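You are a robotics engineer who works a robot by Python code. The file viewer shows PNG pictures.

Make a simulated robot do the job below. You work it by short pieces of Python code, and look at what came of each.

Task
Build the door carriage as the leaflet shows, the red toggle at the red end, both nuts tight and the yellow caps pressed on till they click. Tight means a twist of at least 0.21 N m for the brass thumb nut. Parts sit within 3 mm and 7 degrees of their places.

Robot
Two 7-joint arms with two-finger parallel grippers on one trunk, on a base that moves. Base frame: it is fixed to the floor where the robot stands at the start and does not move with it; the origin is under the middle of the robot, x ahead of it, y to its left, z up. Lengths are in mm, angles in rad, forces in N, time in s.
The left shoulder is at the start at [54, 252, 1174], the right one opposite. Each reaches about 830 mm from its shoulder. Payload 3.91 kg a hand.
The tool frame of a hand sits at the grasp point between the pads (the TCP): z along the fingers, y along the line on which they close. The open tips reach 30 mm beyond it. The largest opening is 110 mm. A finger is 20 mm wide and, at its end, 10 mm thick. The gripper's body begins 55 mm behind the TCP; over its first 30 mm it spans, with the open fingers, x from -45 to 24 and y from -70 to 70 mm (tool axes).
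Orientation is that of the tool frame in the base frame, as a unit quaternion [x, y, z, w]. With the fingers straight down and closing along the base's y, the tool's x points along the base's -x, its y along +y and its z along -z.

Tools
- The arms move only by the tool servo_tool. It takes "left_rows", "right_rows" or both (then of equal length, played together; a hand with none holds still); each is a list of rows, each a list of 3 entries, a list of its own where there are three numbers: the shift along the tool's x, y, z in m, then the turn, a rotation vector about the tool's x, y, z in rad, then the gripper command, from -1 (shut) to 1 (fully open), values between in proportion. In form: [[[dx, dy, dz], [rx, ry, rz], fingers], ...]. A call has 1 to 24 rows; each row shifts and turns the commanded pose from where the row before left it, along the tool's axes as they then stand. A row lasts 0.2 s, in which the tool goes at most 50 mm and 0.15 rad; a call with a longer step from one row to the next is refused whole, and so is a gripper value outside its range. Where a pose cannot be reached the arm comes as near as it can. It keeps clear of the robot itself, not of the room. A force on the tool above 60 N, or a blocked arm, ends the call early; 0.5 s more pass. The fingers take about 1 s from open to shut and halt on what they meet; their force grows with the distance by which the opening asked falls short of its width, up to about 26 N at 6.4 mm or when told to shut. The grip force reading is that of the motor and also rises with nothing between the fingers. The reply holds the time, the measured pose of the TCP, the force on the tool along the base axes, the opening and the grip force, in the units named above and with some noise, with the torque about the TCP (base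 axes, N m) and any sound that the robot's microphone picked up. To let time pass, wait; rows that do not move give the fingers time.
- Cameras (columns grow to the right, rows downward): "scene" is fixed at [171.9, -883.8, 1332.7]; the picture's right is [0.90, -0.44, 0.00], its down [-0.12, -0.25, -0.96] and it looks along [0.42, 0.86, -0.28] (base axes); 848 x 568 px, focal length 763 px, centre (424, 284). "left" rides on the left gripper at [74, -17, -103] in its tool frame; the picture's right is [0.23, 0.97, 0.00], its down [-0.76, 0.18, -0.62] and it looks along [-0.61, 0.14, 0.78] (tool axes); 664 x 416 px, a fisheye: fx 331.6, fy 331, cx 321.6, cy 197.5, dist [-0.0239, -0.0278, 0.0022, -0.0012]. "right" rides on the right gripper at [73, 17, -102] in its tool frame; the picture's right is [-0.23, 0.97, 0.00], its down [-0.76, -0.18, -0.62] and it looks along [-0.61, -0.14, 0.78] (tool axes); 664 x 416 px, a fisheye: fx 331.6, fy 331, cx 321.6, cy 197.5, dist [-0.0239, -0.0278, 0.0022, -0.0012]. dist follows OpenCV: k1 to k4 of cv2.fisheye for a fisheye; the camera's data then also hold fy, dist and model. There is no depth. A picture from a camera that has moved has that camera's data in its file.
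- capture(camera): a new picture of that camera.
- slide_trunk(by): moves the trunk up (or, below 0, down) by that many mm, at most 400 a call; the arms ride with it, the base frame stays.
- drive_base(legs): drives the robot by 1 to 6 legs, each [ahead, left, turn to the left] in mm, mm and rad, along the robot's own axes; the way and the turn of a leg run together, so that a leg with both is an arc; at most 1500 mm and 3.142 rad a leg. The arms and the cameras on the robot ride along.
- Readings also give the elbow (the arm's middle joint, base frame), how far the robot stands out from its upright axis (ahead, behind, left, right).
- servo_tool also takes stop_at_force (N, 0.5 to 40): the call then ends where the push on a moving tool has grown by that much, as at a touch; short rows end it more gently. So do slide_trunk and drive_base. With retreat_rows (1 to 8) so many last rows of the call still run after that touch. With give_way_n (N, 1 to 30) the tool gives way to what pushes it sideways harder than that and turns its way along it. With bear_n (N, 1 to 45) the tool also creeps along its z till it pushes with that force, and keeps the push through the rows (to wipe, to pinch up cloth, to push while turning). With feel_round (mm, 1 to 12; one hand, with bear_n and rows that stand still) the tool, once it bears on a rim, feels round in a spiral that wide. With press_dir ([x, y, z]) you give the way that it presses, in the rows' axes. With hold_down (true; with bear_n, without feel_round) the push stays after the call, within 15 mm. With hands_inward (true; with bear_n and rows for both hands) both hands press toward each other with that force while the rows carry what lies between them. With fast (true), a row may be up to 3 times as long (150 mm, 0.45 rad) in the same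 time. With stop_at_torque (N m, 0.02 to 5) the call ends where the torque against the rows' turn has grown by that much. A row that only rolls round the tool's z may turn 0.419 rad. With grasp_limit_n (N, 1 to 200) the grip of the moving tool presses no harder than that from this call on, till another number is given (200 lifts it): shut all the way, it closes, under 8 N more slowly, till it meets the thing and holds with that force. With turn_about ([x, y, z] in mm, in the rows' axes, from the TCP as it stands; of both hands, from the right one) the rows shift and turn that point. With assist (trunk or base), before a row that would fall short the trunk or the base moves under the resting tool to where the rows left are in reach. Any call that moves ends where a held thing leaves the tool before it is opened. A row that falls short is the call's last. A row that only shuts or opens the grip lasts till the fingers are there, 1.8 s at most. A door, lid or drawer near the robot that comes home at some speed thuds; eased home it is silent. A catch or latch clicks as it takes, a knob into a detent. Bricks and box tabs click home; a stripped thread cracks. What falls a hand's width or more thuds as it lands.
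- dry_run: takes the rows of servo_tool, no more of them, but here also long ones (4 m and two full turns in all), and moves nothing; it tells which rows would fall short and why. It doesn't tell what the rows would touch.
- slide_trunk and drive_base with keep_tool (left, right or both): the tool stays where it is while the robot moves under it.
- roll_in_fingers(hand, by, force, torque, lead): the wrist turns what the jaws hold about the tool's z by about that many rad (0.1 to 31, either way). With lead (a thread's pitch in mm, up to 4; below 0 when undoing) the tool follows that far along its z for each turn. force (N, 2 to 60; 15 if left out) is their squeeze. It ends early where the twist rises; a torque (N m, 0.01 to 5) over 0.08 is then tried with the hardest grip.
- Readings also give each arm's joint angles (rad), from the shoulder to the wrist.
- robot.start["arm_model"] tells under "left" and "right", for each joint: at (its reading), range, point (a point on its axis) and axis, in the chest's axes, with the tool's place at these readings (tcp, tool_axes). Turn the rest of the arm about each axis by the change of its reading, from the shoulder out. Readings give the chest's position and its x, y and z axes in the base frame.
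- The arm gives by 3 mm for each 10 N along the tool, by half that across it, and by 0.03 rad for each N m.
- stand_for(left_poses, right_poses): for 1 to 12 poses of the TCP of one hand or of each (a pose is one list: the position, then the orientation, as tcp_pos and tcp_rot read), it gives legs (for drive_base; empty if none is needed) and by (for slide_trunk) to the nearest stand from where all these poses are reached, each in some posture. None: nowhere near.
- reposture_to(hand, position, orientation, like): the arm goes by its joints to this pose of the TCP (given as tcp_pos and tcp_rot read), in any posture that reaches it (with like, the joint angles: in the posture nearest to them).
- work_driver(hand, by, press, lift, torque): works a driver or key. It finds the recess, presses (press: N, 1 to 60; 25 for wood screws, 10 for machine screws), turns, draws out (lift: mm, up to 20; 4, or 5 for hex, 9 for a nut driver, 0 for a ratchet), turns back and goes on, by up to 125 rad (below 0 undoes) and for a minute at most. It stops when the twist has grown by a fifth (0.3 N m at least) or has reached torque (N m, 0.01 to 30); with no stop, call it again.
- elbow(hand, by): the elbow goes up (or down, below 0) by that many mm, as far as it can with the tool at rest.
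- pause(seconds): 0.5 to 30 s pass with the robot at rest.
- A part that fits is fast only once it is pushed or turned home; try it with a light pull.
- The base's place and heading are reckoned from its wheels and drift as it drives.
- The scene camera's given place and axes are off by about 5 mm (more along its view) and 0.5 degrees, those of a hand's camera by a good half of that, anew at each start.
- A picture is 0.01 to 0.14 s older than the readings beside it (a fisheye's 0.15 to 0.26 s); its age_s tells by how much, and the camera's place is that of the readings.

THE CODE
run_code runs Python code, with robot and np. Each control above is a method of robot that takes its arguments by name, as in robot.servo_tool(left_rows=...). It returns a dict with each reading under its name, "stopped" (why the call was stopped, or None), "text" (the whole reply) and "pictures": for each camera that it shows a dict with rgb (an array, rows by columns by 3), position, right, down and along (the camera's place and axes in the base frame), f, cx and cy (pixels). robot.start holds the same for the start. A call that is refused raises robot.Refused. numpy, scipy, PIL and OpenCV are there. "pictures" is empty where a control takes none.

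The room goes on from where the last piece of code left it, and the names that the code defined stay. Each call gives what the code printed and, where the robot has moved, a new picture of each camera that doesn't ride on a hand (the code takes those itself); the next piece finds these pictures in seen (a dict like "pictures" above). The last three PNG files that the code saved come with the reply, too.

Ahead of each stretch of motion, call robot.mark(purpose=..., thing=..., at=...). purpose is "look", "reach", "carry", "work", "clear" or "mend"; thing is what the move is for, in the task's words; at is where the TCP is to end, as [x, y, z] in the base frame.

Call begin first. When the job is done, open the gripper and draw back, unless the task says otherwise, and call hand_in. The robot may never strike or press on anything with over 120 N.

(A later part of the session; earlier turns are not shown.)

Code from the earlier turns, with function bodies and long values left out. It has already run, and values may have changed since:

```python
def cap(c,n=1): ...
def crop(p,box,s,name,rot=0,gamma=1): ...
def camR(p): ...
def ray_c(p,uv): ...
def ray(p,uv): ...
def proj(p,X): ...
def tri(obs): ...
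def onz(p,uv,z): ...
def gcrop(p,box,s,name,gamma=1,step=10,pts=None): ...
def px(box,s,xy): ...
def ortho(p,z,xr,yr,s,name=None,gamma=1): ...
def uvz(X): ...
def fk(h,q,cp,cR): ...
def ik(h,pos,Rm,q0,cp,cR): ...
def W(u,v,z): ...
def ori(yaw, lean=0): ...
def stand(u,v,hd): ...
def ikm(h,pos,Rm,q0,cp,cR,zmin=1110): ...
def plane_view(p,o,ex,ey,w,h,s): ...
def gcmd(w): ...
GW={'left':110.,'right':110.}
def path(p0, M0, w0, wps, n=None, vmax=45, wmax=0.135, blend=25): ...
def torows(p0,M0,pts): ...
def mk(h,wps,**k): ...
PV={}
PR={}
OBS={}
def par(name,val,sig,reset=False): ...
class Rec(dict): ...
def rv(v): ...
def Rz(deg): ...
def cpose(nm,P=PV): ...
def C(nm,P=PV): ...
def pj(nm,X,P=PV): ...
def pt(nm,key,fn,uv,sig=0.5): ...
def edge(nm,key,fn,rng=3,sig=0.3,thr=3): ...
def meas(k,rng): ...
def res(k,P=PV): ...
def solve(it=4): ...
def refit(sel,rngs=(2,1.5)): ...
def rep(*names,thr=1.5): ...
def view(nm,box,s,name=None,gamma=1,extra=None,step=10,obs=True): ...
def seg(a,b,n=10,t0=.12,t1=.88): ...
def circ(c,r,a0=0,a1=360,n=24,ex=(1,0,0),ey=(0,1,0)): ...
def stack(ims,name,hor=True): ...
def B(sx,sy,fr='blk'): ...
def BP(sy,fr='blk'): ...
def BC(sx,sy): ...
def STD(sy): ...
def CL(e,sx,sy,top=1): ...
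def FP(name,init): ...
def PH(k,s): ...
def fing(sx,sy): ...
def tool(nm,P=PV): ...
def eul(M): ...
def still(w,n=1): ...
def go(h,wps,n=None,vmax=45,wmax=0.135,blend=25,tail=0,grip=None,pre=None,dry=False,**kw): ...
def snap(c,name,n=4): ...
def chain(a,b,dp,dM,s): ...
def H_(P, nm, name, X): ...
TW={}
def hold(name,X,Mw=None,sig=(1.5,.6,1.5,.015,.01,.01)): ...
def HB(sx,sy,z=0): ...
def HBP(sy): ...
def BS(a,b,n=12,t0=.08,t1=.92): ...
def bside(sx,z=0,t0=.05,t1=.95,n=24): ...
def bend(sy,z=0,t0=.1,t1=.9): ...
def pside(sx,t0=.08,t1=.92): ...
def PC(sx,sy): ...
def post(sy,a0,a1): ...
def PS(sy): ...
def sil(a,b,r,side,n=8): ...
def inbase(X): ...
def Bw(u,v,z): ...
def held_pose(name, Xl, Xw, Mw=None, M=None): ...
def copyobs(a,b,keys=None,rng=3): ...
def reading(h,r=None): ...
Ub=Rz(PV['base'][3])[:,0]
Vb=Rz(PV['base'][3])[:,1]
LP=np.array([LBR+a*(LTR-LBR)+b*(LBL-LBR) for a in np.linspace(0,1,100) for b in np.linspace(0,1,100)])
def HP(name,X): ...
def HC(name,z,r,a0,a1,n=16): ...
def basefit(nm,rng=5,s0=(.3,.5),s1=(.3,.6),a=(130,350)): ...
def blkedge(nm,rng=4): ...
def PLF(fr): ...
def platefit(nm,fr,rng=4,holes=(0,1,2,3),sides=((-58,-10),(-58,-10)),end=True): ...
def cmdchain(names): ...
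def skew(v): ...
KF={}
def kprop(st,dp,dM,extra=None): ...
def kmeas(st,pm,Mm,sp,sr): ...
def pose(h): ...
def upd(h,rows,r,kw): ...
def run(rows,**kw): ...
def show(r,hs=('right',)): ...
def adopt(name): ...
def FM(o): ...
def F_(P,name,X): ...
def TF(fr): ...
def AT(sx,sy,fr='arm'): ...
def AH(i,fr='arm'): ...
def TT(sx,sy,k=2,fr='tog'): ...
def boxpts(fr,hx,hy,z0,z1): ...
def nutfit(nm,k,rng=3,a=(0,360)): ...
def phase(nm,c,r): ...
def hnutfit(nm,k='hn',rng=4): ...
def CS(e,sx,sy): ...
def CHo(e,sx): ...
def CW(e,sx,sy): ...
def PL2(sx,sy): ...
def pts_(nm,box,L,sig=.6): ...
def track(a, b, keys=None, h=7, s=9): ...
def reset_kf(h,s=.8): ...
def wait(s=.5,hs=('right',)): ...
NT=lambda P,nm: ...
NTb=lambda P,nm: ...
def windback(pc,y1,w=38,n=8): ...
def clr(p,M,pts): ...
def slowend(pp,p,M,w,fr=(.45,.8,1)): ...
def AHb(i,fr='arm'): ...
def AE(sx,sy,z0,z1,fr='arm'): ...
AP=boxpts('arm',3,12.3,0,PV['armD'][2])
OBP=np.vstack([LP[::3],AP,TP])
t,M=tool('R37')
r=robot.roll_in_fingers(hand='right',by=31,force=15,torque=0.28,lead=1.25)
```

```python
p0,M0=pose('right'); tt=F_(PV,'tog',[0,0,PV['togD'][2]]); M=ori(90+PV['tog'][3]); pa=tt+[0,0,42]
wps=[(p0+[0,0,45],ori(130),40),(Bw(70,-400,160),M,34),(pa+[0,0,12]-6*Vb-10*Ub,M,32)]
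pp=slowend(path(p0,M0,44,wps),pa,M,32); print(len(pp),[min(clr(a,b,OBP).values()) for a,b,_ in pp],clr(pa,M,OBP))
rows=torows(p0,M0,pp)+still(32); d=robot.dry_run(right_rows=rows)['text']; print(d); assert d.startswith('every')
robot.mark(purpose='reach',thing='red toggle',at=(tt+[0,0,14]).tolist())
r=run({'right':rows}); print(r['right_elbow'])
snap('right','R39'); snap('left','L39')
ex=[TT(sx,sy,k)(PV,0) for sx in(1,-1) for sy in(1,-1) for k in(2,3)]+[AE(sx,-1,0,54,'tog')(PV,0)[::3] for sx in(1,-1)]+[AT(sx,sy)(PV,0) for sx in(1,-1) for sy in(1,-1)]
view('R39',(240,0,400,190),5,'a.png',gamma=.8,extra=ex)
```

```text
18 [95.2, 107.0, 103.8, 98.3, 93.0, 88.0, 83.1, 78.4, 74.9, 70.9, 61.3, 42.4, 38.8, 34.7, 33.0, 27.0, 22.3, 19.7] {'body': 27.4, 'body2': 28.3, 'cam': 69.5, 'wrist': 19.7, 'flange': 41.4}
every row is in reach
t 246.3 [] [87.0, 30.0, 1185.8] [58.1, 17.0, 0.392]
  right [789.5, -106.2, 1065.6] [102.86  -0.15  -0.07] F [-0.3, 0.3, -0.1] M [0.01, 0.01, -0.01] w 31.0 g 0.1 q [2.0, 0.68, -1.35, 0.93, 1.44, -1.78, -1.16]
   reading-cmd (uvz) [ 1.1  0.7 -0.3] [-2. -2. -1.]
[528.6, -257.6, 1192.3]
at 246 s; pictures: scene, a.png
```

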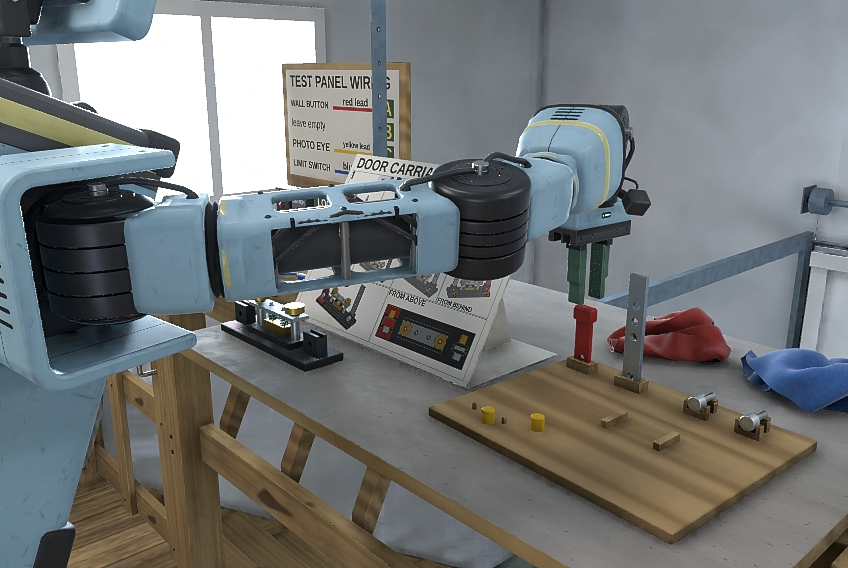

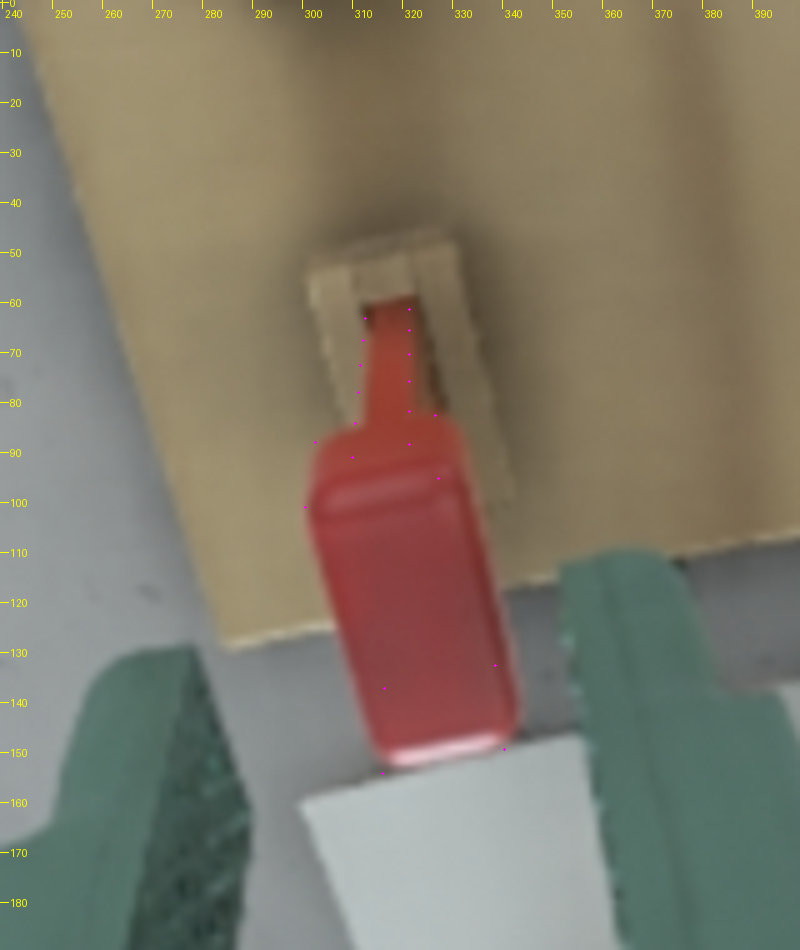

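```python
par('togS',[7.8,15],[1,1.5])
for sx in(1,-1):
    edge('R39','te%d'%sx,AE(sx,-1,10,38,'tog'),3); edge('R39','th%d'%sx,lambda P,nm,sx=sx:F_(P,'tog',seg([sx*P['togS'][0],-9,P['togD'][2]-3],[sx*P['togS'][0],9,P['togD'][2]-3],10,0,1)) if sx>0 else F_(P,'tog',seg([-P['togS'][0],-9,P['togD'][3]+3],[-P['togS'][0],9,P['togD'][3]+3],10,0,1)),4)
edge('R39','the',lambda P,nm:F_(P,'tog',seg([-4,P['togS'][1]-1,P['togD'][2]],[4,P['togS'][1]-1,P['togD'][2]],8,0,1)),3,.6)
OBS.pop(('R2','t2'),None)
refit(lambda k:k[0]=='R39'); adopt('R39'); rep('tog','togS',thr=2.2)
tt=F_(PV,'tog',[0,0,PV['togD'][2]]); M=ori(90+PV['tog'][3])
r=go('right',[(tt+[0,0,14],M,28)],n=3,grip=0); assert 12<r['right_width']<18
hold('htog',PV['tog'][:3],sig=(2,.8,1.5,.015,.008,.01)); PV['htog'][1]=PR['htog'][0][1]=-.15
p0,M0=pose('right'); M=ori(90+PV['base'][3]); p,M=held_pose('htog',[0,0,-17],Bw(0,97.8,33.3+10),M=M)
pl=p0+[0,0,26]; OB2=np.vstack([LP[::3],AP])
wps=[(pl+[0,0,30]-60*Ub-8*Vb,M0,0),(Bw(50,-385,190),M,0),(Bw(0,-250,195),M,0),(p+[0,0,47],M,0),(p+[0,0,14],M,0)]
pp=[(p0+[0,0,8],M0,0),(pl,M0,0)]+slowend(path(pl,M0,0,wps,blend=15,vmax=48),p,M,0,(.65,1)); print(len(pp),[min(clr(a,b,OB2).values()) for a,b,_ in pp],inbase(p))
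rows=torows(p0,M0,pp)+still(0); d=robot.dry_run(right_rows=rows)['text']; print(d)
lt,lM=pose('left'); LH=np.array([lt+lM@[x,y,z] for x,y,z in[(0,0,30),(0,15,30),(0,-15,30),(-45,0,-55),(-45,0,-90),(-24,-70,-55),(-24,70,-55),(24,-70,-55),(-24,-70,-90),(-60,0,-190),(0,-60,-190),(-45,-45,-190)]]); print(clr(p,M,LH),clr(p-[0,0,43],M,LH))
```

```text
est [ 789.07 -106.91 1065.98] [102.85  -0.15  -0.11] actual-cmd (uvz) [ 1.06  0.29 -0.58]
tog [787.41, -107.83, 951.89, 12.95, 0.0, 0.0] +- [0.46, 0.74, 1.12, 0.39, 0.01, 0.0]
togS [7.42, 13.77] +- [0.08, 0.66]
bad: []
t 247.8 [] [87.4, 30.4, 1182.5] [58.1, 17.0, 0.392]
  right [786.0, -107.6, 1037.2] [102.84  -0.08  -0.13] F [0.6, -0.8, 0.3] M [0.0, 0.01, 0.0] w 15.1 g 26.1 q [1.98, 0.71, -1.39, 0.98, 1.47, -1.72, -1.13]
   reading-cmd (uvz) [-1.7  1.1 -0.3] [-1. -3. -2.]
21 [13.8, 17.7, 23.9, 37.4, 37.6, 62.3, 99.0, 114.0, 128.8, 142.9, 144.8, 144.9, 144.9, 145.0, 145.0, 145.1, 145.1, 135.8, 128.5, 123.9, 121.4] [ -0.15  98.24 146.01]
every row is in reach
{'body': 103.9, 'body2': 107.3, 'cam': 206.6, 'wrist': 113.3, 'flange': 143.3} {'body': 105.3, 'body2': 105.5, 'cam': 203.6, 'wrist': 97.0, 'flange': 139.9}
at 248 s; pictures: scene
```

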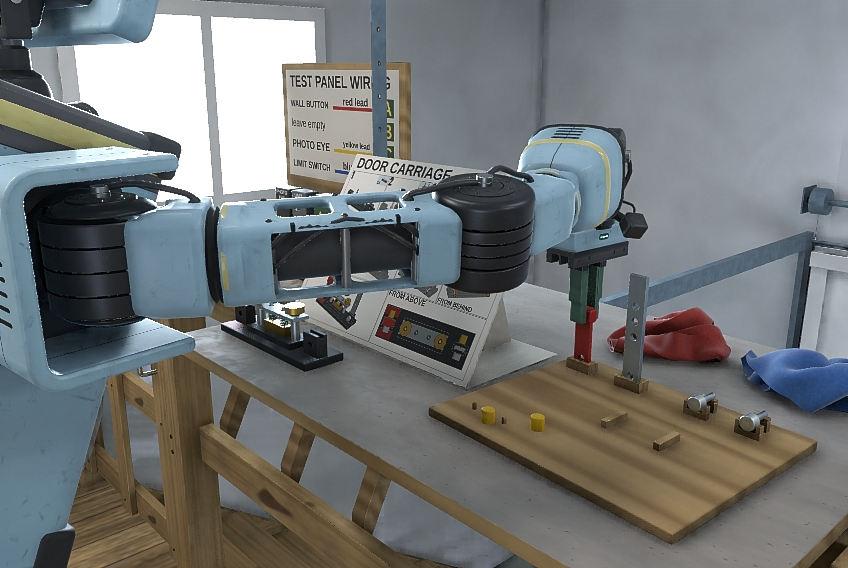

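```python
robot.mark(purpose='carry',thing='red toggle',at=(p-[0,0,43]).tolist())
r=run({'right':rows})
snap('right','R40'); snap('left','L40'); TW['L40']='R40'; copyobs('L3','L40',['s-b','e+b','e-']); solve(2)
def AB(sx,sy,fr): return lambda P,nm:TF(fr)(P,nm,[sx*P['armD'][0],sy*P['armD'][1],-P['armD'][5]])
PV['armD'][5]=PR['armD'][0][5]=17; PR['armD'][1][5]=3
ex=[AB(sx,sy,'htog')(PV,'R40') for sx in(1,-1) for sy in(1,-1)]+[AH(0,'htog')(PV,'R40')]+[f(1,sx,sy)(PV,0) for f in(CL,CS) for sx in(1,-1) for sy in(1,-1)]+[BC(sx,1)(PV,0) for sx in(1,-1)]+[STD(1)(PV,0)]
stack([view('L40',(215,125,295,240),7,gamma=.7,extra=ex),view('R40',(260,0,380,135),6,gamma=.7,extra=ex)],'a.png')
```

```text
t 252.3 [] [87.5, 30.6, 1182.4] [58.1, 17.0, 0.392]
  right [423.2, 292.9, 1079.7] [106.55  -0.06   0.1 ] F [-0.3, -0.1, 0.0] M [-0.01, 0.0, 0.0] w 15.1 g 26.1 q [2.18, -0.11, -1.54, 1.31, 1.77, -1.63, -0.04]
   reading-cmd (uvz) [-1.  -0.9 -1.4] [-2.  1.  4.]
at 252 s; pictures: scene, a.png
```

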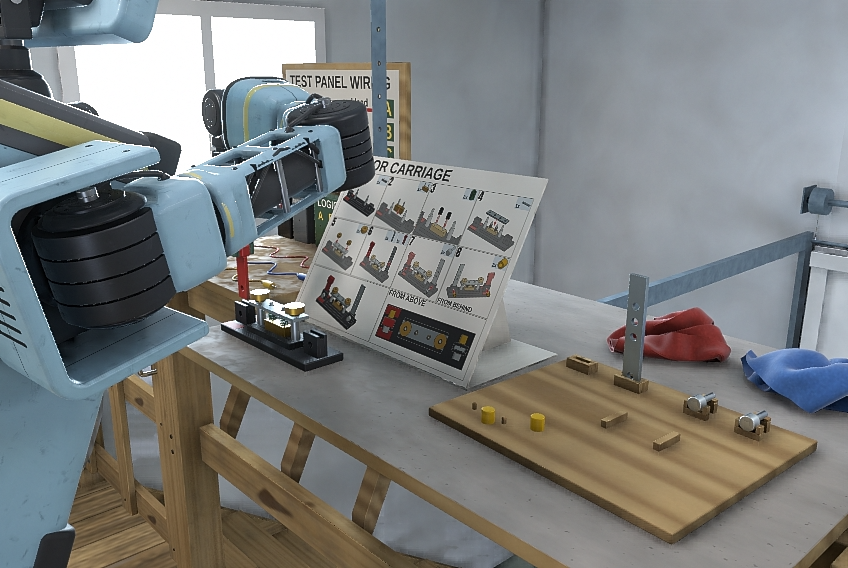

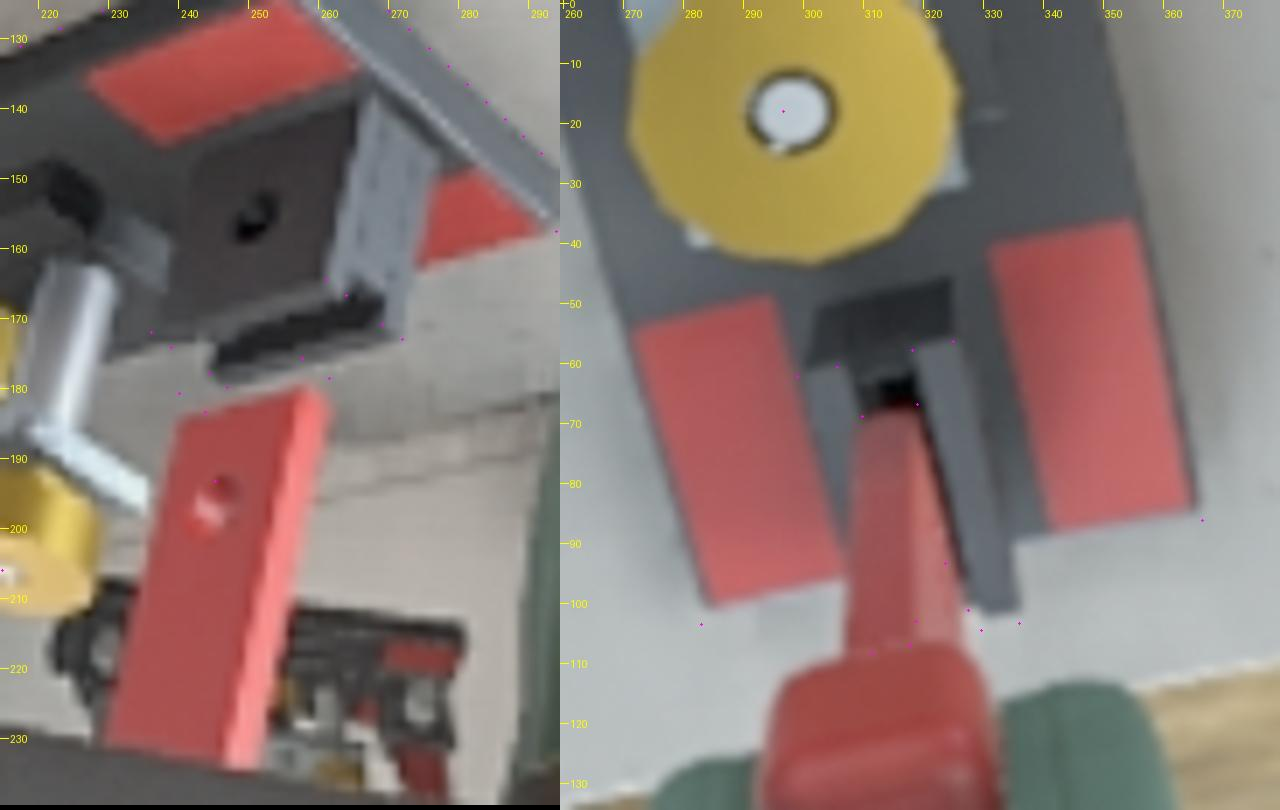

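```python
pts_('R40',((260-560/6,0),6),[(STD(1),(792,112)),(BC(1,1),(706,609)),(BC(-1,1),(1200,510)),(CL(1,1,-1),(804,373)),(CS(1,1,-1),(843,364)),(CS(1,-1,-1),(917,347)),(CL(1,-1,-1),(958,338)),(CL(1,-1,1),(1023,610)),(CS(1,-1,1),(984,617)),(AB(1,-1,'htog'),(858,417)),(AB(-1,-1,'htog'),(915,405))],.5)
pts_('L40',((215,125),7),[(AB(-1,-1,'htog'),(176,420)),(AB(-1,1,'htog'),(303,385)),(AB(1,1,'htog'),(331,404)),(AH(0,'htog'),(212,507)),(CHo(1,-1),(255,218)),(CL(1,1,1),(401,342)),(CL(1,-1,1),(326,279))],.5)
solve(3)
for k,(sx,sy) in enumerate([(-1,-1),(-1,1),(1,1)]): edge('L40','te%d'%k,AE(sx,sy,-10,28,'htog'),2)
edge('R40','te0',AE(1,-1,-8,35,'htog'),2); edge('R40','te1',AE(-1,1,-8,12,'htog'),2)
def BSide(sx,v0,v1,z=0): return lambda P,nm:F_(P,'base',seg([sx*P['baseD'][0],v0,-z*P['pkD'][3]],[sx*P['baseD'][0],v1,-z*P['pkD'][3]],20,0,1))
edge('R40','s+',BSide(1,55,115),2); edge('R40','s-',BSide(-1,55,115),2); edge('R40','nut',lambda P,nm:F_(P,'base',circ([0,P['baseD'][2],63],P['nutD'][0],0,180)),2,.4)
refit(lambda k:k[0] in('R40','L40')); adopt('R40'); rep('htog','armD','clE','clD','d_R40',thr=2.2)
print(PV['htog'][3:]*57.3,inbase([AB(sx,sy,'htog')(PV,'R40') for sx in(1,-1) for sy in(1,-1)]),inbase(H_(PV,'R40','htog',[0,0,60])))
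```

```text
est [ 423.71  293.53 1080.54] [106.53   0.11   0.12] actual-cmd (uvz) [ 0.21 -0.81 -0.01]
htog [0.33, 0.02, 83.94, 0.01, 0.0, -0.03] +- [0.28, 0.13, 0.73, 0.0, 0.01, 0.01]
armD [2.95, 12.71, 132.58, 53.25, 20.05, 16.61, 4.3] +- [0.05, 0.12, 0.65, 0.66, 0.24, 0.6, 0.5]
clE [4.11, 17.39, 13.0, 27.0, 4.5] +- [0.07, 0.31, 1.5, 4.0, 0.7]
clD [8.58, 97.98, 17.2, 33.23] +- [0.06, 0.15, 0.06, 0.2]
d_R40 [0.9106, -0.024, 1.7137, 0.0029, 0.0011, -0.0003] +- [0.309, 0.345, 0.45, 0.002, 0.002, 0.002]
bad: []
[ 0.356  0.133 -1.581] [[  2.18 109.66  45.71]
 [  2.98  84.25  45.72]
 [ -3.71 109.48  45.68]
 [ -2.91  84.07  45.69]] [ -0.69  96.88 122.3 ]
at 252 s; pictures: none, as the robot has not moved
```

```python
PR['htog'][1][5]=.002; del OBS[('R40','te1')]
refit(lambda k:k[0] in('R40','L40')); adopt('R40'); rep('htog','armD',thr=2)
print(inbase([AB(sx,sy,'htog')(PV,'R40') for sx in(1,-1) for sy in(1,-1)]))
p0,M0=pose('right'); hb=PV['armD'][5]; p,M=held_pose('htog',[0,0,-hb],Bw(0,PV['clD'][1],0)); print((p-p0)@Rz(16.3),eul(M))
pts=[(p+[0,0,z],M,0) for z in(41,37,34.5,32,29,26,22,17,12,7,3,0,-2)]
r=run({'right':torows(p0,M0,pts)},stop_at_force=7); print((reading('right')[0]-p)@Rz(16.3))
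snap('right','R41'); snap('left','L41'); TW['L41']='R41'
stack([view('L41',(215,125,295,240),4,gamma=.7),view('R41',(240,0,400,190),2.5,gamma=.7)],'a.png')
```

```text
est [ 423.59  293.42 1080.65] [106.56   0.12   0.08] actual-cmd (uvz) [ 0.14 -0.84  0.08]
htog [0.56, -0.51, 84.27, 0.0, 0.0, 0.0] +- [0.27, 0.15, 0.73, 0.0, 0.01, 0.0]
armD [2.92, 12.4, 132.49, 53.28, 19.99, 16.76, 4.3] +- [0.04, 0.11, 0.65, 0.66, 0.24, 0.59, 0.5]
bad: []
[[  2.96 108.97  45.36]
 [  3.06  84.17  45.38]
 [ -2.88 108.95  45.34]
 [ -2.79  84.15  45.36]]
[  0.322   0.522 -45.283] [106.34   0.17   0.23]
t 255.6 ["stopped in row 13 (right hand): the force on the tool changed by as much as was asked; the commanded pose now lies on the row's line, as far along as the tool got"] [87.5, 30.4, 1182.0] [58.1, 17.0, 0.392]
  right [423.9, 294.2, 1037.4] [106.56  -0.04   0.09] F [-0.1, 0.0, -0.7] M [0.0, 0.0, 0.0] w 15.0 g 25.9 q [2.12, -0.11, -1.59, 1.33, 1.72, -1.57, -0.02]
   reading-cmd (uvz) [-0.4 -0.1  4. ] [-3. -3.  4.]
[-0.425 -0.1    1.971]
at 256 s; pictures: scene, a.png
```

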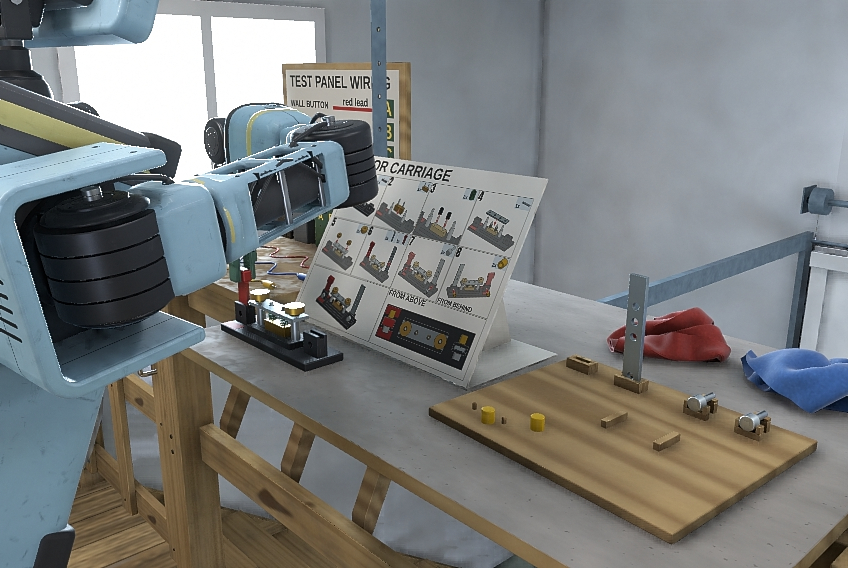

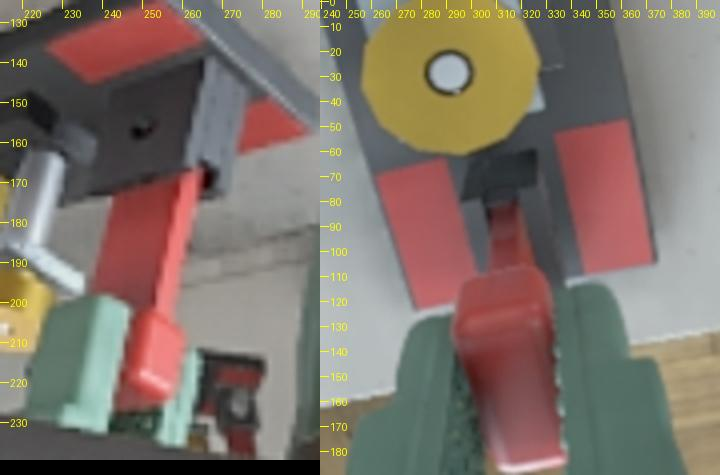

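```python
track('R40','R41',[k[1] for k in OBS if k[0]=='R40' and k[1] not in('m858_417','m915_405')]); copyobs('R40','R41',['s+','s-','nut'],4); refit(lambda k:k[0]=='R41'); adopt('R41'); print(inbase(H_(PV,'R41','htog',[0,0,0])))
p0,M0=pose('right'); tt=F_(PV,'arm',[0,0,PV['armD'][2]]); M=ori(90+PV['arm'][3]); pa=tt+[0,0,40]
wps=[(p0+[0,0,40],M0,28),(Bw(0,-200,185),M,26),(Bw(70,-410,200),M,24),(pa+[0,0,8]-14*Ub,M,24)]
pp=slowend(path(p0,M0,28,wps,vmax=48),pa,M,24,(.65,1)); print(len(pp),[min(clr(a,b,OB2).values()) for a,b,_ in pp])
rows=still(28)+torows(p0,M0,pp)+still(24); d=robot.dry_run(right_rows=rows)['text']; print(d); assert d.startswith('every')
robot.mark(purpose='reach',thing='grey arm',at=(tt+[0,0,5]).tolist())
r=run({'right':rows})
snap('right','R42'); snap('left','L42')
ex=[AT(sx,sy)(PV,0) for sx in(1,-1) for sy in(1,-1)]+[AE(sx,-1,0,130)(PV,0)[::2] for sx in(1,-1)]
stack([view('L42',(215,125,295,240),4,gamma=.7),view('R42',(250,0,390,190),4.5,gamma=.8,extra=ex)],'a.png')
```

```text
tracked 4
est [ 423.24  294.35 1037.33] [106.69  -0.01   0.14] actual-cmd (uvz) [ 0.01 -0.04  0.  ]
[-0.12 97.37 18.8 ]
19 [107.0, 120.8, 124.2, 127.0, 129.8, 132.6, 135.3, 136.5, 127.9, 116.6, 105.4, 95.5, 93.5, 84.0, 90.8, 102.7, 102.5, 97.3, 94.5]
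every row is in reach
t 260.3 [] [87.3, 30.4, 1182.7] [58.1, 17.0, 0.392]
  right [803.9, -185.9, 1123.0] [103.65   0.31  -0.04] F [0.1, 0.9, 0.6] M [-0.05, -0.03, -0.01] w 24.9 g 0.1 q [2.18, 0.73, -1.49, 0.75, 1.52, -1.83, -1.39]
   reading-cmd (uvz) [-2.2  0.4 -1.1] [5. 1. 2.]
at 260 s; pictures: scene, a.png
```

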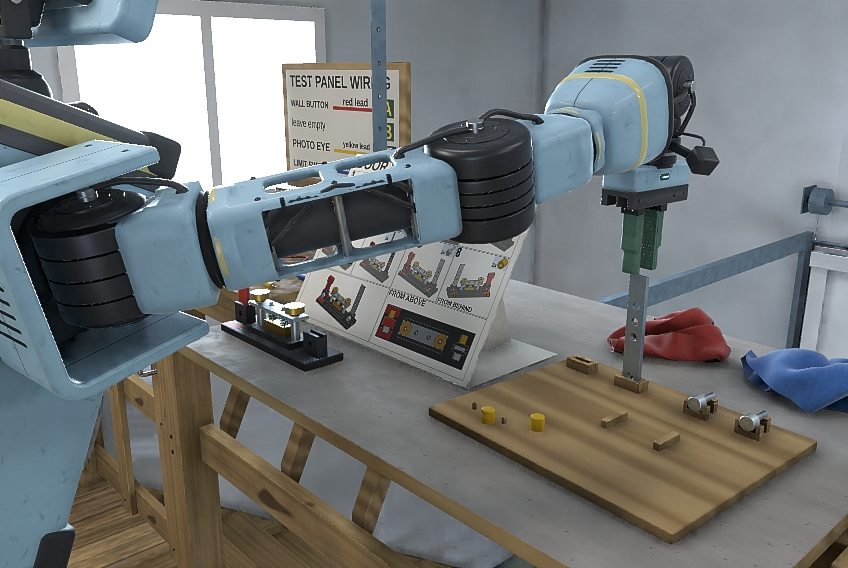

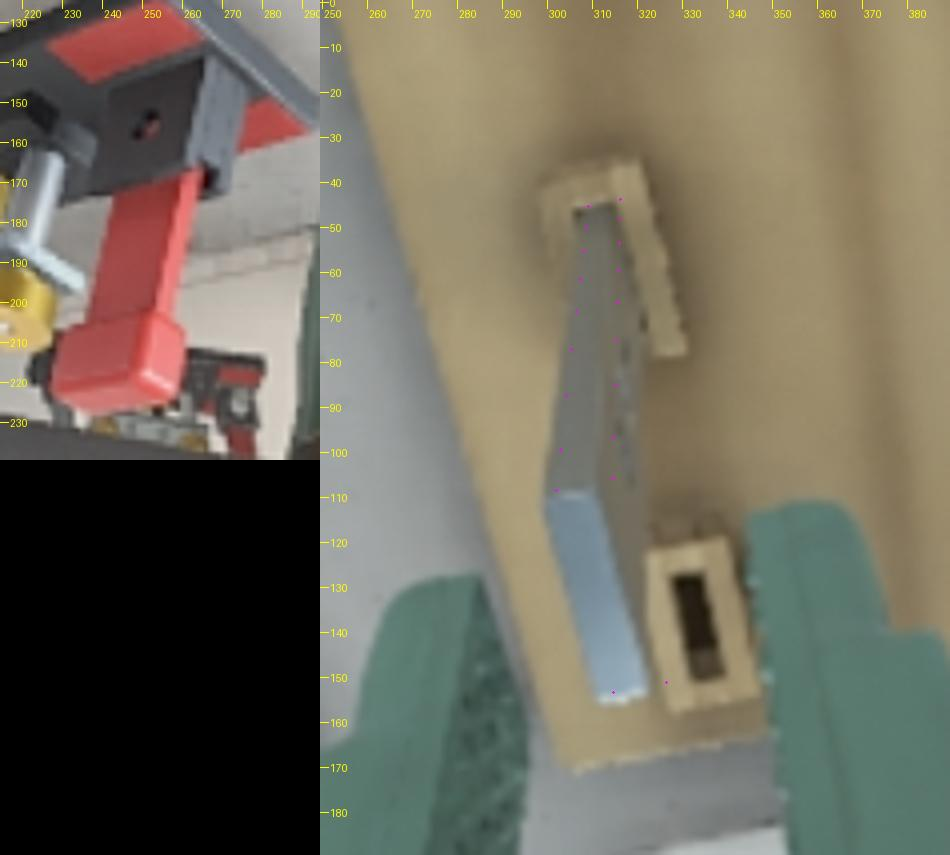

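```python
par('arm2',PV['arm'],[.5,.5,.5,1,.015,.015])
pts_('R42',((250-320/4.5,0),4.5),[(AT(1,-1,'arm2'),(542,497)),(AT(-1,-1,'arm2'),(595,487)),(AT(1,1,'arm2'),(597,705)),(AT(-1,1,'arm2'),(648,695))],.5)
solve(2); edge('R42','ae',AE(1,-1,15,125,'arm2'),2); refit(lambda k:k[0]=='R42'); adopt('R42'); rep('arm2',thr=2.2)
tg=F_(PV,'arm2',[0,0,PV['armD'][2]-15]); M=ori(90+PV['arm2'][3])
r=go('right',[(tg+[0,0,18],M,20)],n=4,grip=0); assert 4<r['right_width']<8
hold('harm',PV['arm2'][:3],sig=(2,.8,1.5,.015,.008,.002)); PV['harm'][1]=PR['harm'][0][1]=-.3
p0,M0=pose('right'); M=ori(90+PV['base'][3]); p,M=held_pose('harm',[0,0,-17],Bw(0,-97.9,33.3+9),M=M)
pl=p0+[0,0,26]
wps=[(pl+[0,0,25]-60*Ub,M0,0),(Bw(60,-380,225),M,0),(p+[0,0,20]-40*Vb,M,0),(p+[0,0,12],M,0)]
pp=[(p0+[0,0,8],M0,0),(pl,M0,0)]+slowend(path(pl,M0,0,wps,blend=20,vmax=46),p,M,0,(.65,1)); print(len(pp),[min(clr(a,b,LP[::3]).values()) for a,b,_ in pp],[round(float(np.linalg.norm(LP-(a-[0,0,152]),axis=1).min())) for a,b,_ in pp])
rows=torows(p0,M0,pp)+still(0); d=robot.dry_run(right_rows=rows)['text']; print(d); assert d.startswith('every')
assert min(np.linalg.norm(LP-(a-[0,0,152]),axis=1).min() for a,b,_ in pp)>35
robot.mark(purpose='carry',thing='grey arm',at=(p-[0,0,42]).tolist())
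r=run({'right':rows})
snap('right','R43'); snap('left','L43'); snap('scene','S43'); TW['L43']=TW['S43']='R43'; copyobs('L3','L43',['s-b','e+b','e-']); solve(2)
ex=[AB(sx,sy,'harm')(PV,'R43') for sx in(1,-1) for sy in(1,-1)]+[AT(sx,sy,'harm')(PV,'R43') for sx in(1,-1) for sy in(1,-1)]+[AH(i,'harm')(PV,'R43') for i in range(4)]+[f(-1,sx,sy)(PV,0) for f in(CL,CS) for sx in(1,-1) for sy in(1,-1)]+[BC(sx,-1)(PV,0) for sx in(1,-1)]+[STD(-1)(PV,0)]
stack([view('L43',(130,165,190,225),7,gamma=.7,extra=ex),view('R43',(260,0,360,140),6,gamma=.7,extra=ex),view('S43',(290,225,350,375),6,gamma=.7,extra=ex)],'a.png')
```

```text
est [ 802.5  -186.12 1122.85] [103.67   0.29   0.07] actual-cmd (uvz) [-2.31  0.51 -0.55]
arm2 [806.01, -185.99, 951.8, 12.68, -0.01, 0.0] +- [0.44, 0.49, 0.48, 0.47, 0.01, 0.0]
bad: []
t 261.9 [] [87.3, 30.4, 1182.7] [58.1, 17.0, 0.392]
  right [806.0, -185.7, 1088.3] [102.61   0.2   -0.11] F [-0.3, 0.0, -0.2] M [-0.05, -0.02, -0.01] w 6.0 g 25.8 q [2.11, 0.75, -1.48, 0.8, 1.52, -1.78, -1.35]
   reading-cmd (uvz) [-0.4  0.   1. ] [ 4. -1. -1.]
17 [103.7, 108.4, 109.4, 111.4, 94.9, 85.1, 95.9, 111.4, 119.8, 128.0, 136.4, 144.8, 153.0, 153.2, 151.9, 148.0, 145.9] [193, 188, 181, 163, 135, 108, 92, 82, 76, 84, 92, 101, 109, 109, 108, 104, 102]
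every row is in reach
t 265.6 [] [89.1, 30.8, 1181.9] [58.1, 17.0, 0.392]
  right [478.3, 107.7, 1129.0] [105.87  -0.07  -0.02] F [-0.3, -0.2, -0.5] M [-0.03, 0.04, 0.01] w 6.0 g 26.7 q [2.3, 0.46, -1.52, 1.84, 1.91, -1.68, -0.04]
   reading-cmd (uvz) [ 0.7  0.9 -0.2] [-1. -1. -8.]
at 266 s; pictures: scene, a.png
```

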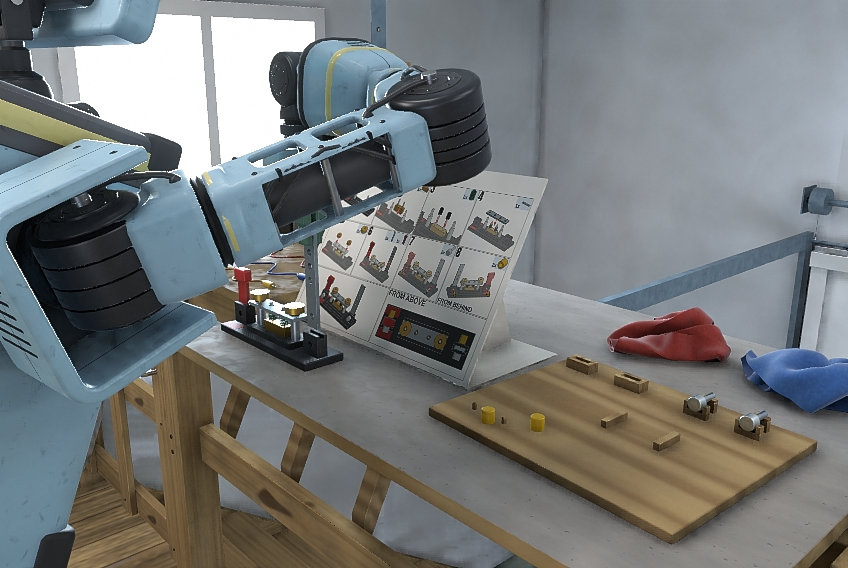

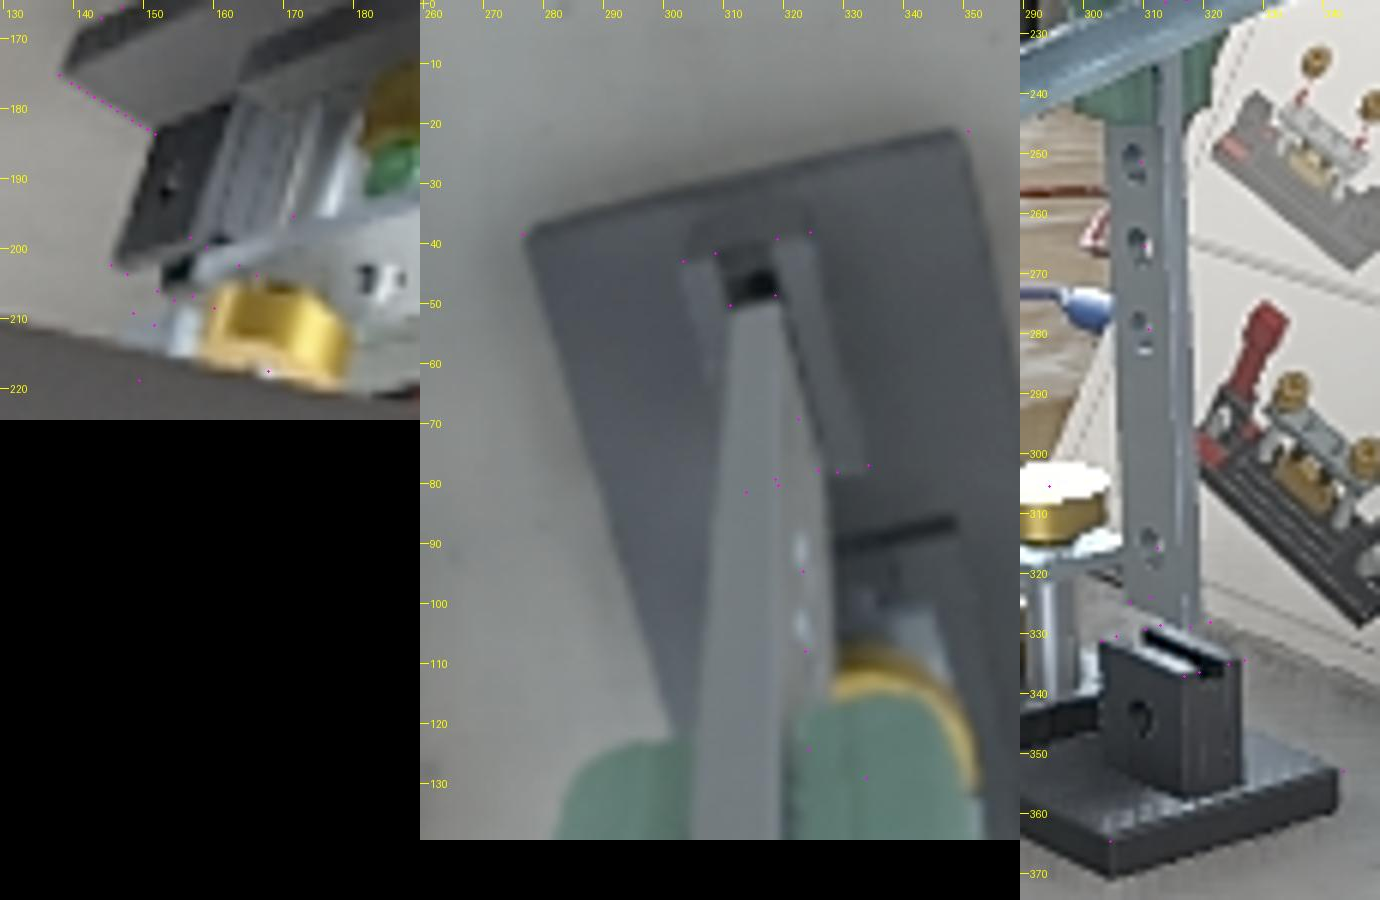

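```python
pts_('R43',((260-70,0),6),[(BC(1,-1),(522,238)),(BC(-1,-1),(967,138)),(CL(-1,1,-1),(680,264)),(CS(-1,1,-1),(714,256)),(CS(-1,-1,-1),(775,242)),(CL(-1,-1,-1),(811,234)),(CL(-1,-1,1),(869,469)),(CS(-1,-1,1),(836,475)),(AB(1,-1,'harm'),(731,311)),(AB(-1,-1,'harm'),(776,301))],.5)
pts_('S43',((290-170,225),6),[(AH(0,'harm'),(1153,546)),(AH(1,'harm'),(1143,331)),(AH(2,'harm'),(1139,246)),(AH(3,'harm'),(1134,161)),(CHo(-1,-1),(1140,718)),(CL(-1,-1,1),(1099,641)),(CL(-1,-1,-1),(1181,677)),(CL(-1,1,-1),(1243,660)),(BC(1,-1),(1339,770))],.5)
solve(3)
edge('R43','ae',AE(1,-1,-10,85,'harm'),2); edge('R43','s+',BSide(1,-115,-30),2); edge('R43','s-',BSide(-1,-115,-30),2)
edge('S43','ae',AE(-1,1,22,100,'harm'),1.5); edge('S43','ae2',AE(1,-1,-10,100,'harm'),1.5)
refit(lambda k:k[0] in('R43','S43')); adopt('R43'); rep('harm','d_R43',thr=2.2)
print(inbase([AB(sx,sy,'harm')(PV,'R43') for sx in(1,-1) for sy in(1,-1)]))
p0,M0=pose('right'); hb=PV['armD'][5]; p,M=held_pose('harm',[0,0,-hb],Bw(0,-PV['clD'][1],0)); print((p-p0)@Rz(16.3),eul(M))
assert np.linalg.norm((p-p0)[:2])<4
pts=[(p+[0,0,z],M,0) for z in(39,36.5,34.5,32,29,26,22,17,12,7,3,0,-2)]
r=run({'right':torows(p0,M0,pts)},stop_at_force=7); print((reading('right')[0]-p)@Rz(16.3))
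snap('right','R44'); snap('left','L44'); TW['L44']='R44'
stack([view('L44',(130,165,190,225),5,gamma=.7),view('R44',(240,0,400,190),2.5,gamma=.7)],'a.png')
```

```text
est [ 478.22  107.86 1129.71] [105.96  -0.12   0.04] actual-cmd (uvz) [-0.17  0.32  0.04]
harm [-0.21, -0.19, 136.75, 0.0, 0.0, -0.0] +- [0.4, 0.2, 0.78, 0.0, 0.01, 0.0]
d_R43 [-0.4371, -0.3997, 0.1197, -0.0011, 0.0007, 0.0016] +- [0.37, 0.452, 0.533, 0.002, 0.002, 0.002]
bad: []
[[   3.02  -84.09   42.  ]
 [   2.86 -109.12   42.06]
 [  -2.75  -84.05   42.  ]
 [  -2.91 -109.08   42.05]]
[ -0.067  -1.466 -41.986] [106.32   0.01   0.1 ]
t 267.7 ["stopped in row 8 (right hand): the force on the tool changed by as much as was asked; the commanded pose now lies on the row's line, as far along as the tool got"] [88.8, 30.6, 1181.9] [58.1, 17.0, 0.392]
  right [479.5, 105.1, 1116.0] [106.43  -0.03  -0.09] F [-1.0, 0.1, -0.3] M [0.02, -0.06, -0.01] w 6.0 g 25.8 q [2.27, 0.47, -1.52, 1.87, 1.88, -1.66, -0.05]
   reading-cmd (uvz) [ 0.5 -0.3 12.1] [ 0. -3.  2.]
[ 0.521 -0.288 29.055]
at 268 s; pictures: scene, a.png
```

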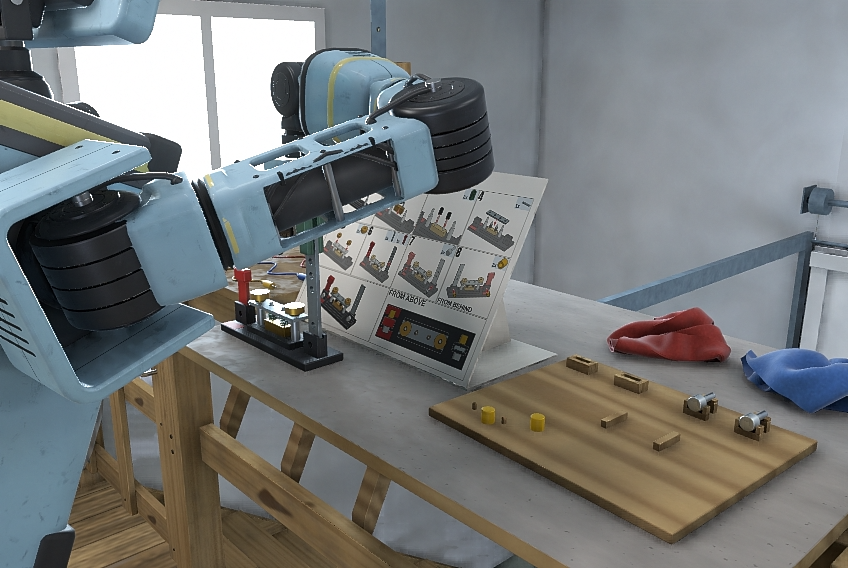

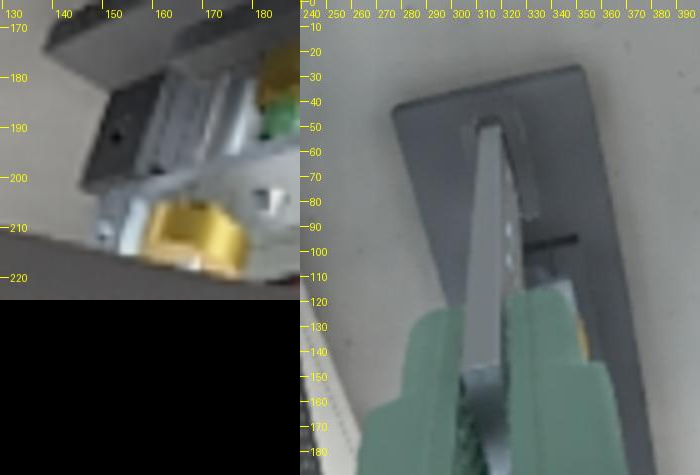

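```python
snap('right','R44b',8); snap('scene','S44',4); TW['S44']='R44b'
track('R43','R44b',['m522_238','m967_138','m869_469','m811_234','m680_264']); copyobs('R43','R44b',['s+','s-']); refit(lambda k:k[0]=='R44b'); adopt('R44b')
print(inbase([AB(sx,sy,'harm')(PV,'R44b') for sx in(1,-1) for sy in(1,-1)]))
ex=[AB(sx,sy,'harm')(PV,'R44b') for sx in(1,-1) for sy in(1,-1)]+[AH(i,'harm')(PV,'R44b') for i in range(4)]
for nm,uv in[('R43',px((260-70,0),6,(752,273))),('R40',px((260-560/6,0),6,(885,379))),('R38',px((100,0),2.5,(608,127)))]: print(nm,inbase(onz(C(nm),uv,PV['base'][2]+29)))
stack([view('R44b',(290,30,345,95),9,gamma=1,extra=ex),view('S44',(295,300,335,360),10,gamma=.7,extra=ex)],'a.png')
```

```text
tracked 3
est [ 479.14  105.75 1114.95] [106.46  -0.08  -0.02] actual-cmd (uvz) [ 0.06 -0.09  0.  ]
[[   3.32  -86.28   27.16]
 [   3.38 -111.31   27.19]
 [  -2.45  -86.29   27.14]
 [  -2.39 -111.32   27.18]]
R43 [   0.13 -111.     29.  ]
R40 [ 0.49 84.89 29.  ]
R38 [  0.1  -84.42  29.  ]
at 268 s; pictures: a.png
```

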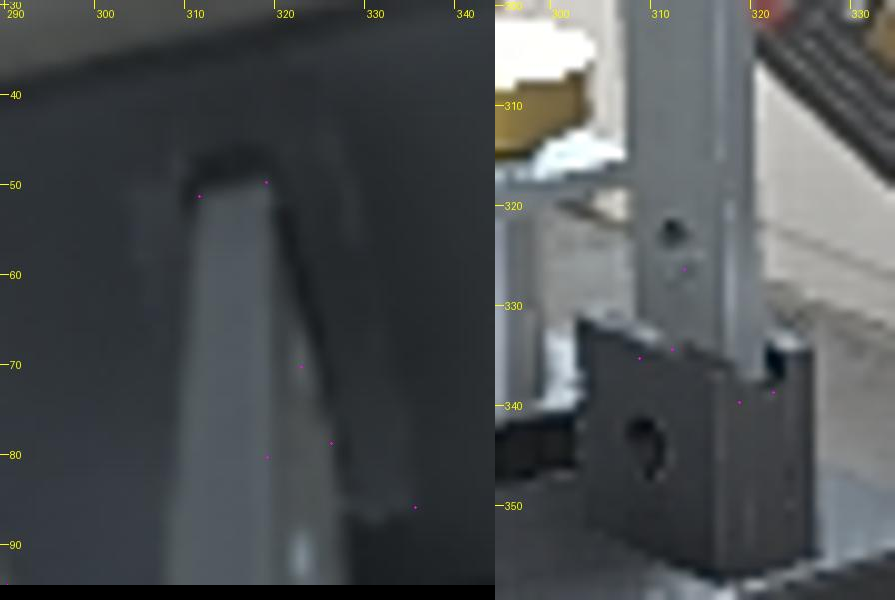

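```python
p0,M=pose('right'); sh=1.0*Vb-.3*Ub
pts=[(p0+[0,0,1.5]+.5*sh,M,0),(p0+[0,0,1.5]+sh,M,0)]+[(p0+sh+[0,0,z],M,0) for z in(0,-2,-5,-9,-14,-19,-24,-28,-31)]
r=run({'right':torows(p0,M,pts)},stop_at_force=7); print((reading('right')[0]-p)@Rz(16.3))
snap('right','R45'); snap('scene','S45',3)
stack([view('R45',(270,20,370,160),3.5,gamma=.8),view('S45',(290,255,350,375),4,gamma=.7)],'a.png')
```

```text
t 270.6 ["stopped in row 11 (right hand): the force on the tool changed by as much as was asked; the commanded pose now lies on the row's line, as far along as the tool got"] [88.8, 30.6, 1181.9] [58.1, 17.0, 0.392]
  right [477.8, 105.8, 1088.3] [106.44  -0.04   0.03] F [0.0, -0.3, -0.3] M [0.03, -0.06, -0.01] w 6.0 g 25.9 q [2.22, 0.48, -1.55, 1.89, 1.83, -1.63, -0.04]
   reading-cmd (uvz) [0.5 0.4 4.8] [-0. -1.  1.]
[0.333 0.961 1.035]
at 271 s; pictures: scene, a.png
```

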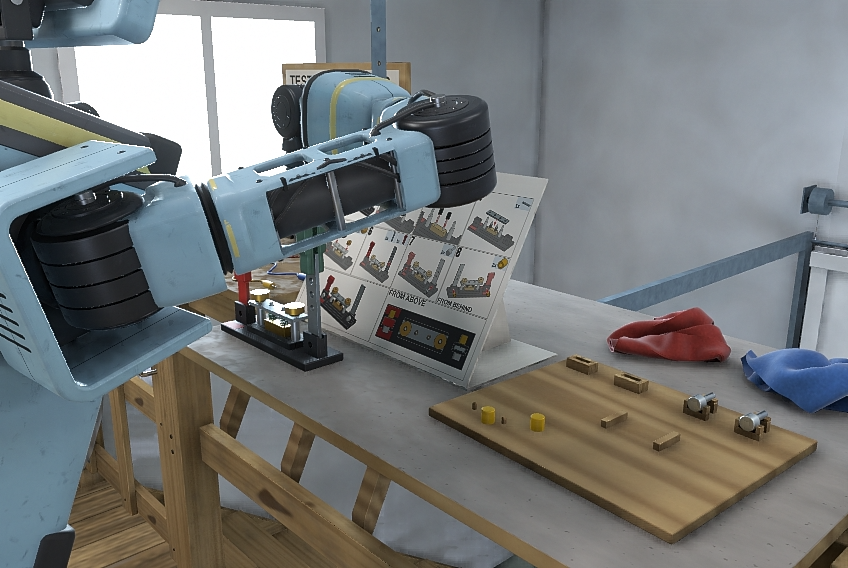

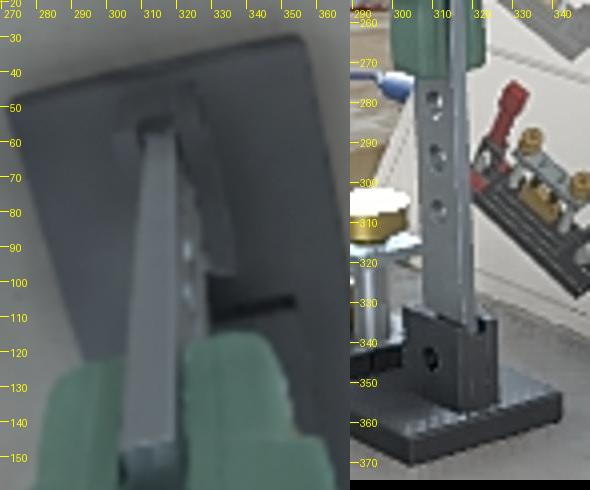

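```python
track('R43','R45',['m522_238','m967_138','m869_469','m811_234','m680_264']); copyobs('R43','R45',['s+','s-']); refit(lambda k:k[0]=='R45'); adopt('R45')
stack([view('R18',(55,0,195,180),5.5,gamma=.8,obs=False),view('S0',(675,385,780,450),9,gamma=.8,obs=False)],'a.png')
```

```text
tracked 4
est [ 479.02  107.01 1087.28] [106.41  -0.07   0.02] actual-cmd (uvz) [0.22 0.06 0.  ]
at 271 s; pictures: a.png
```

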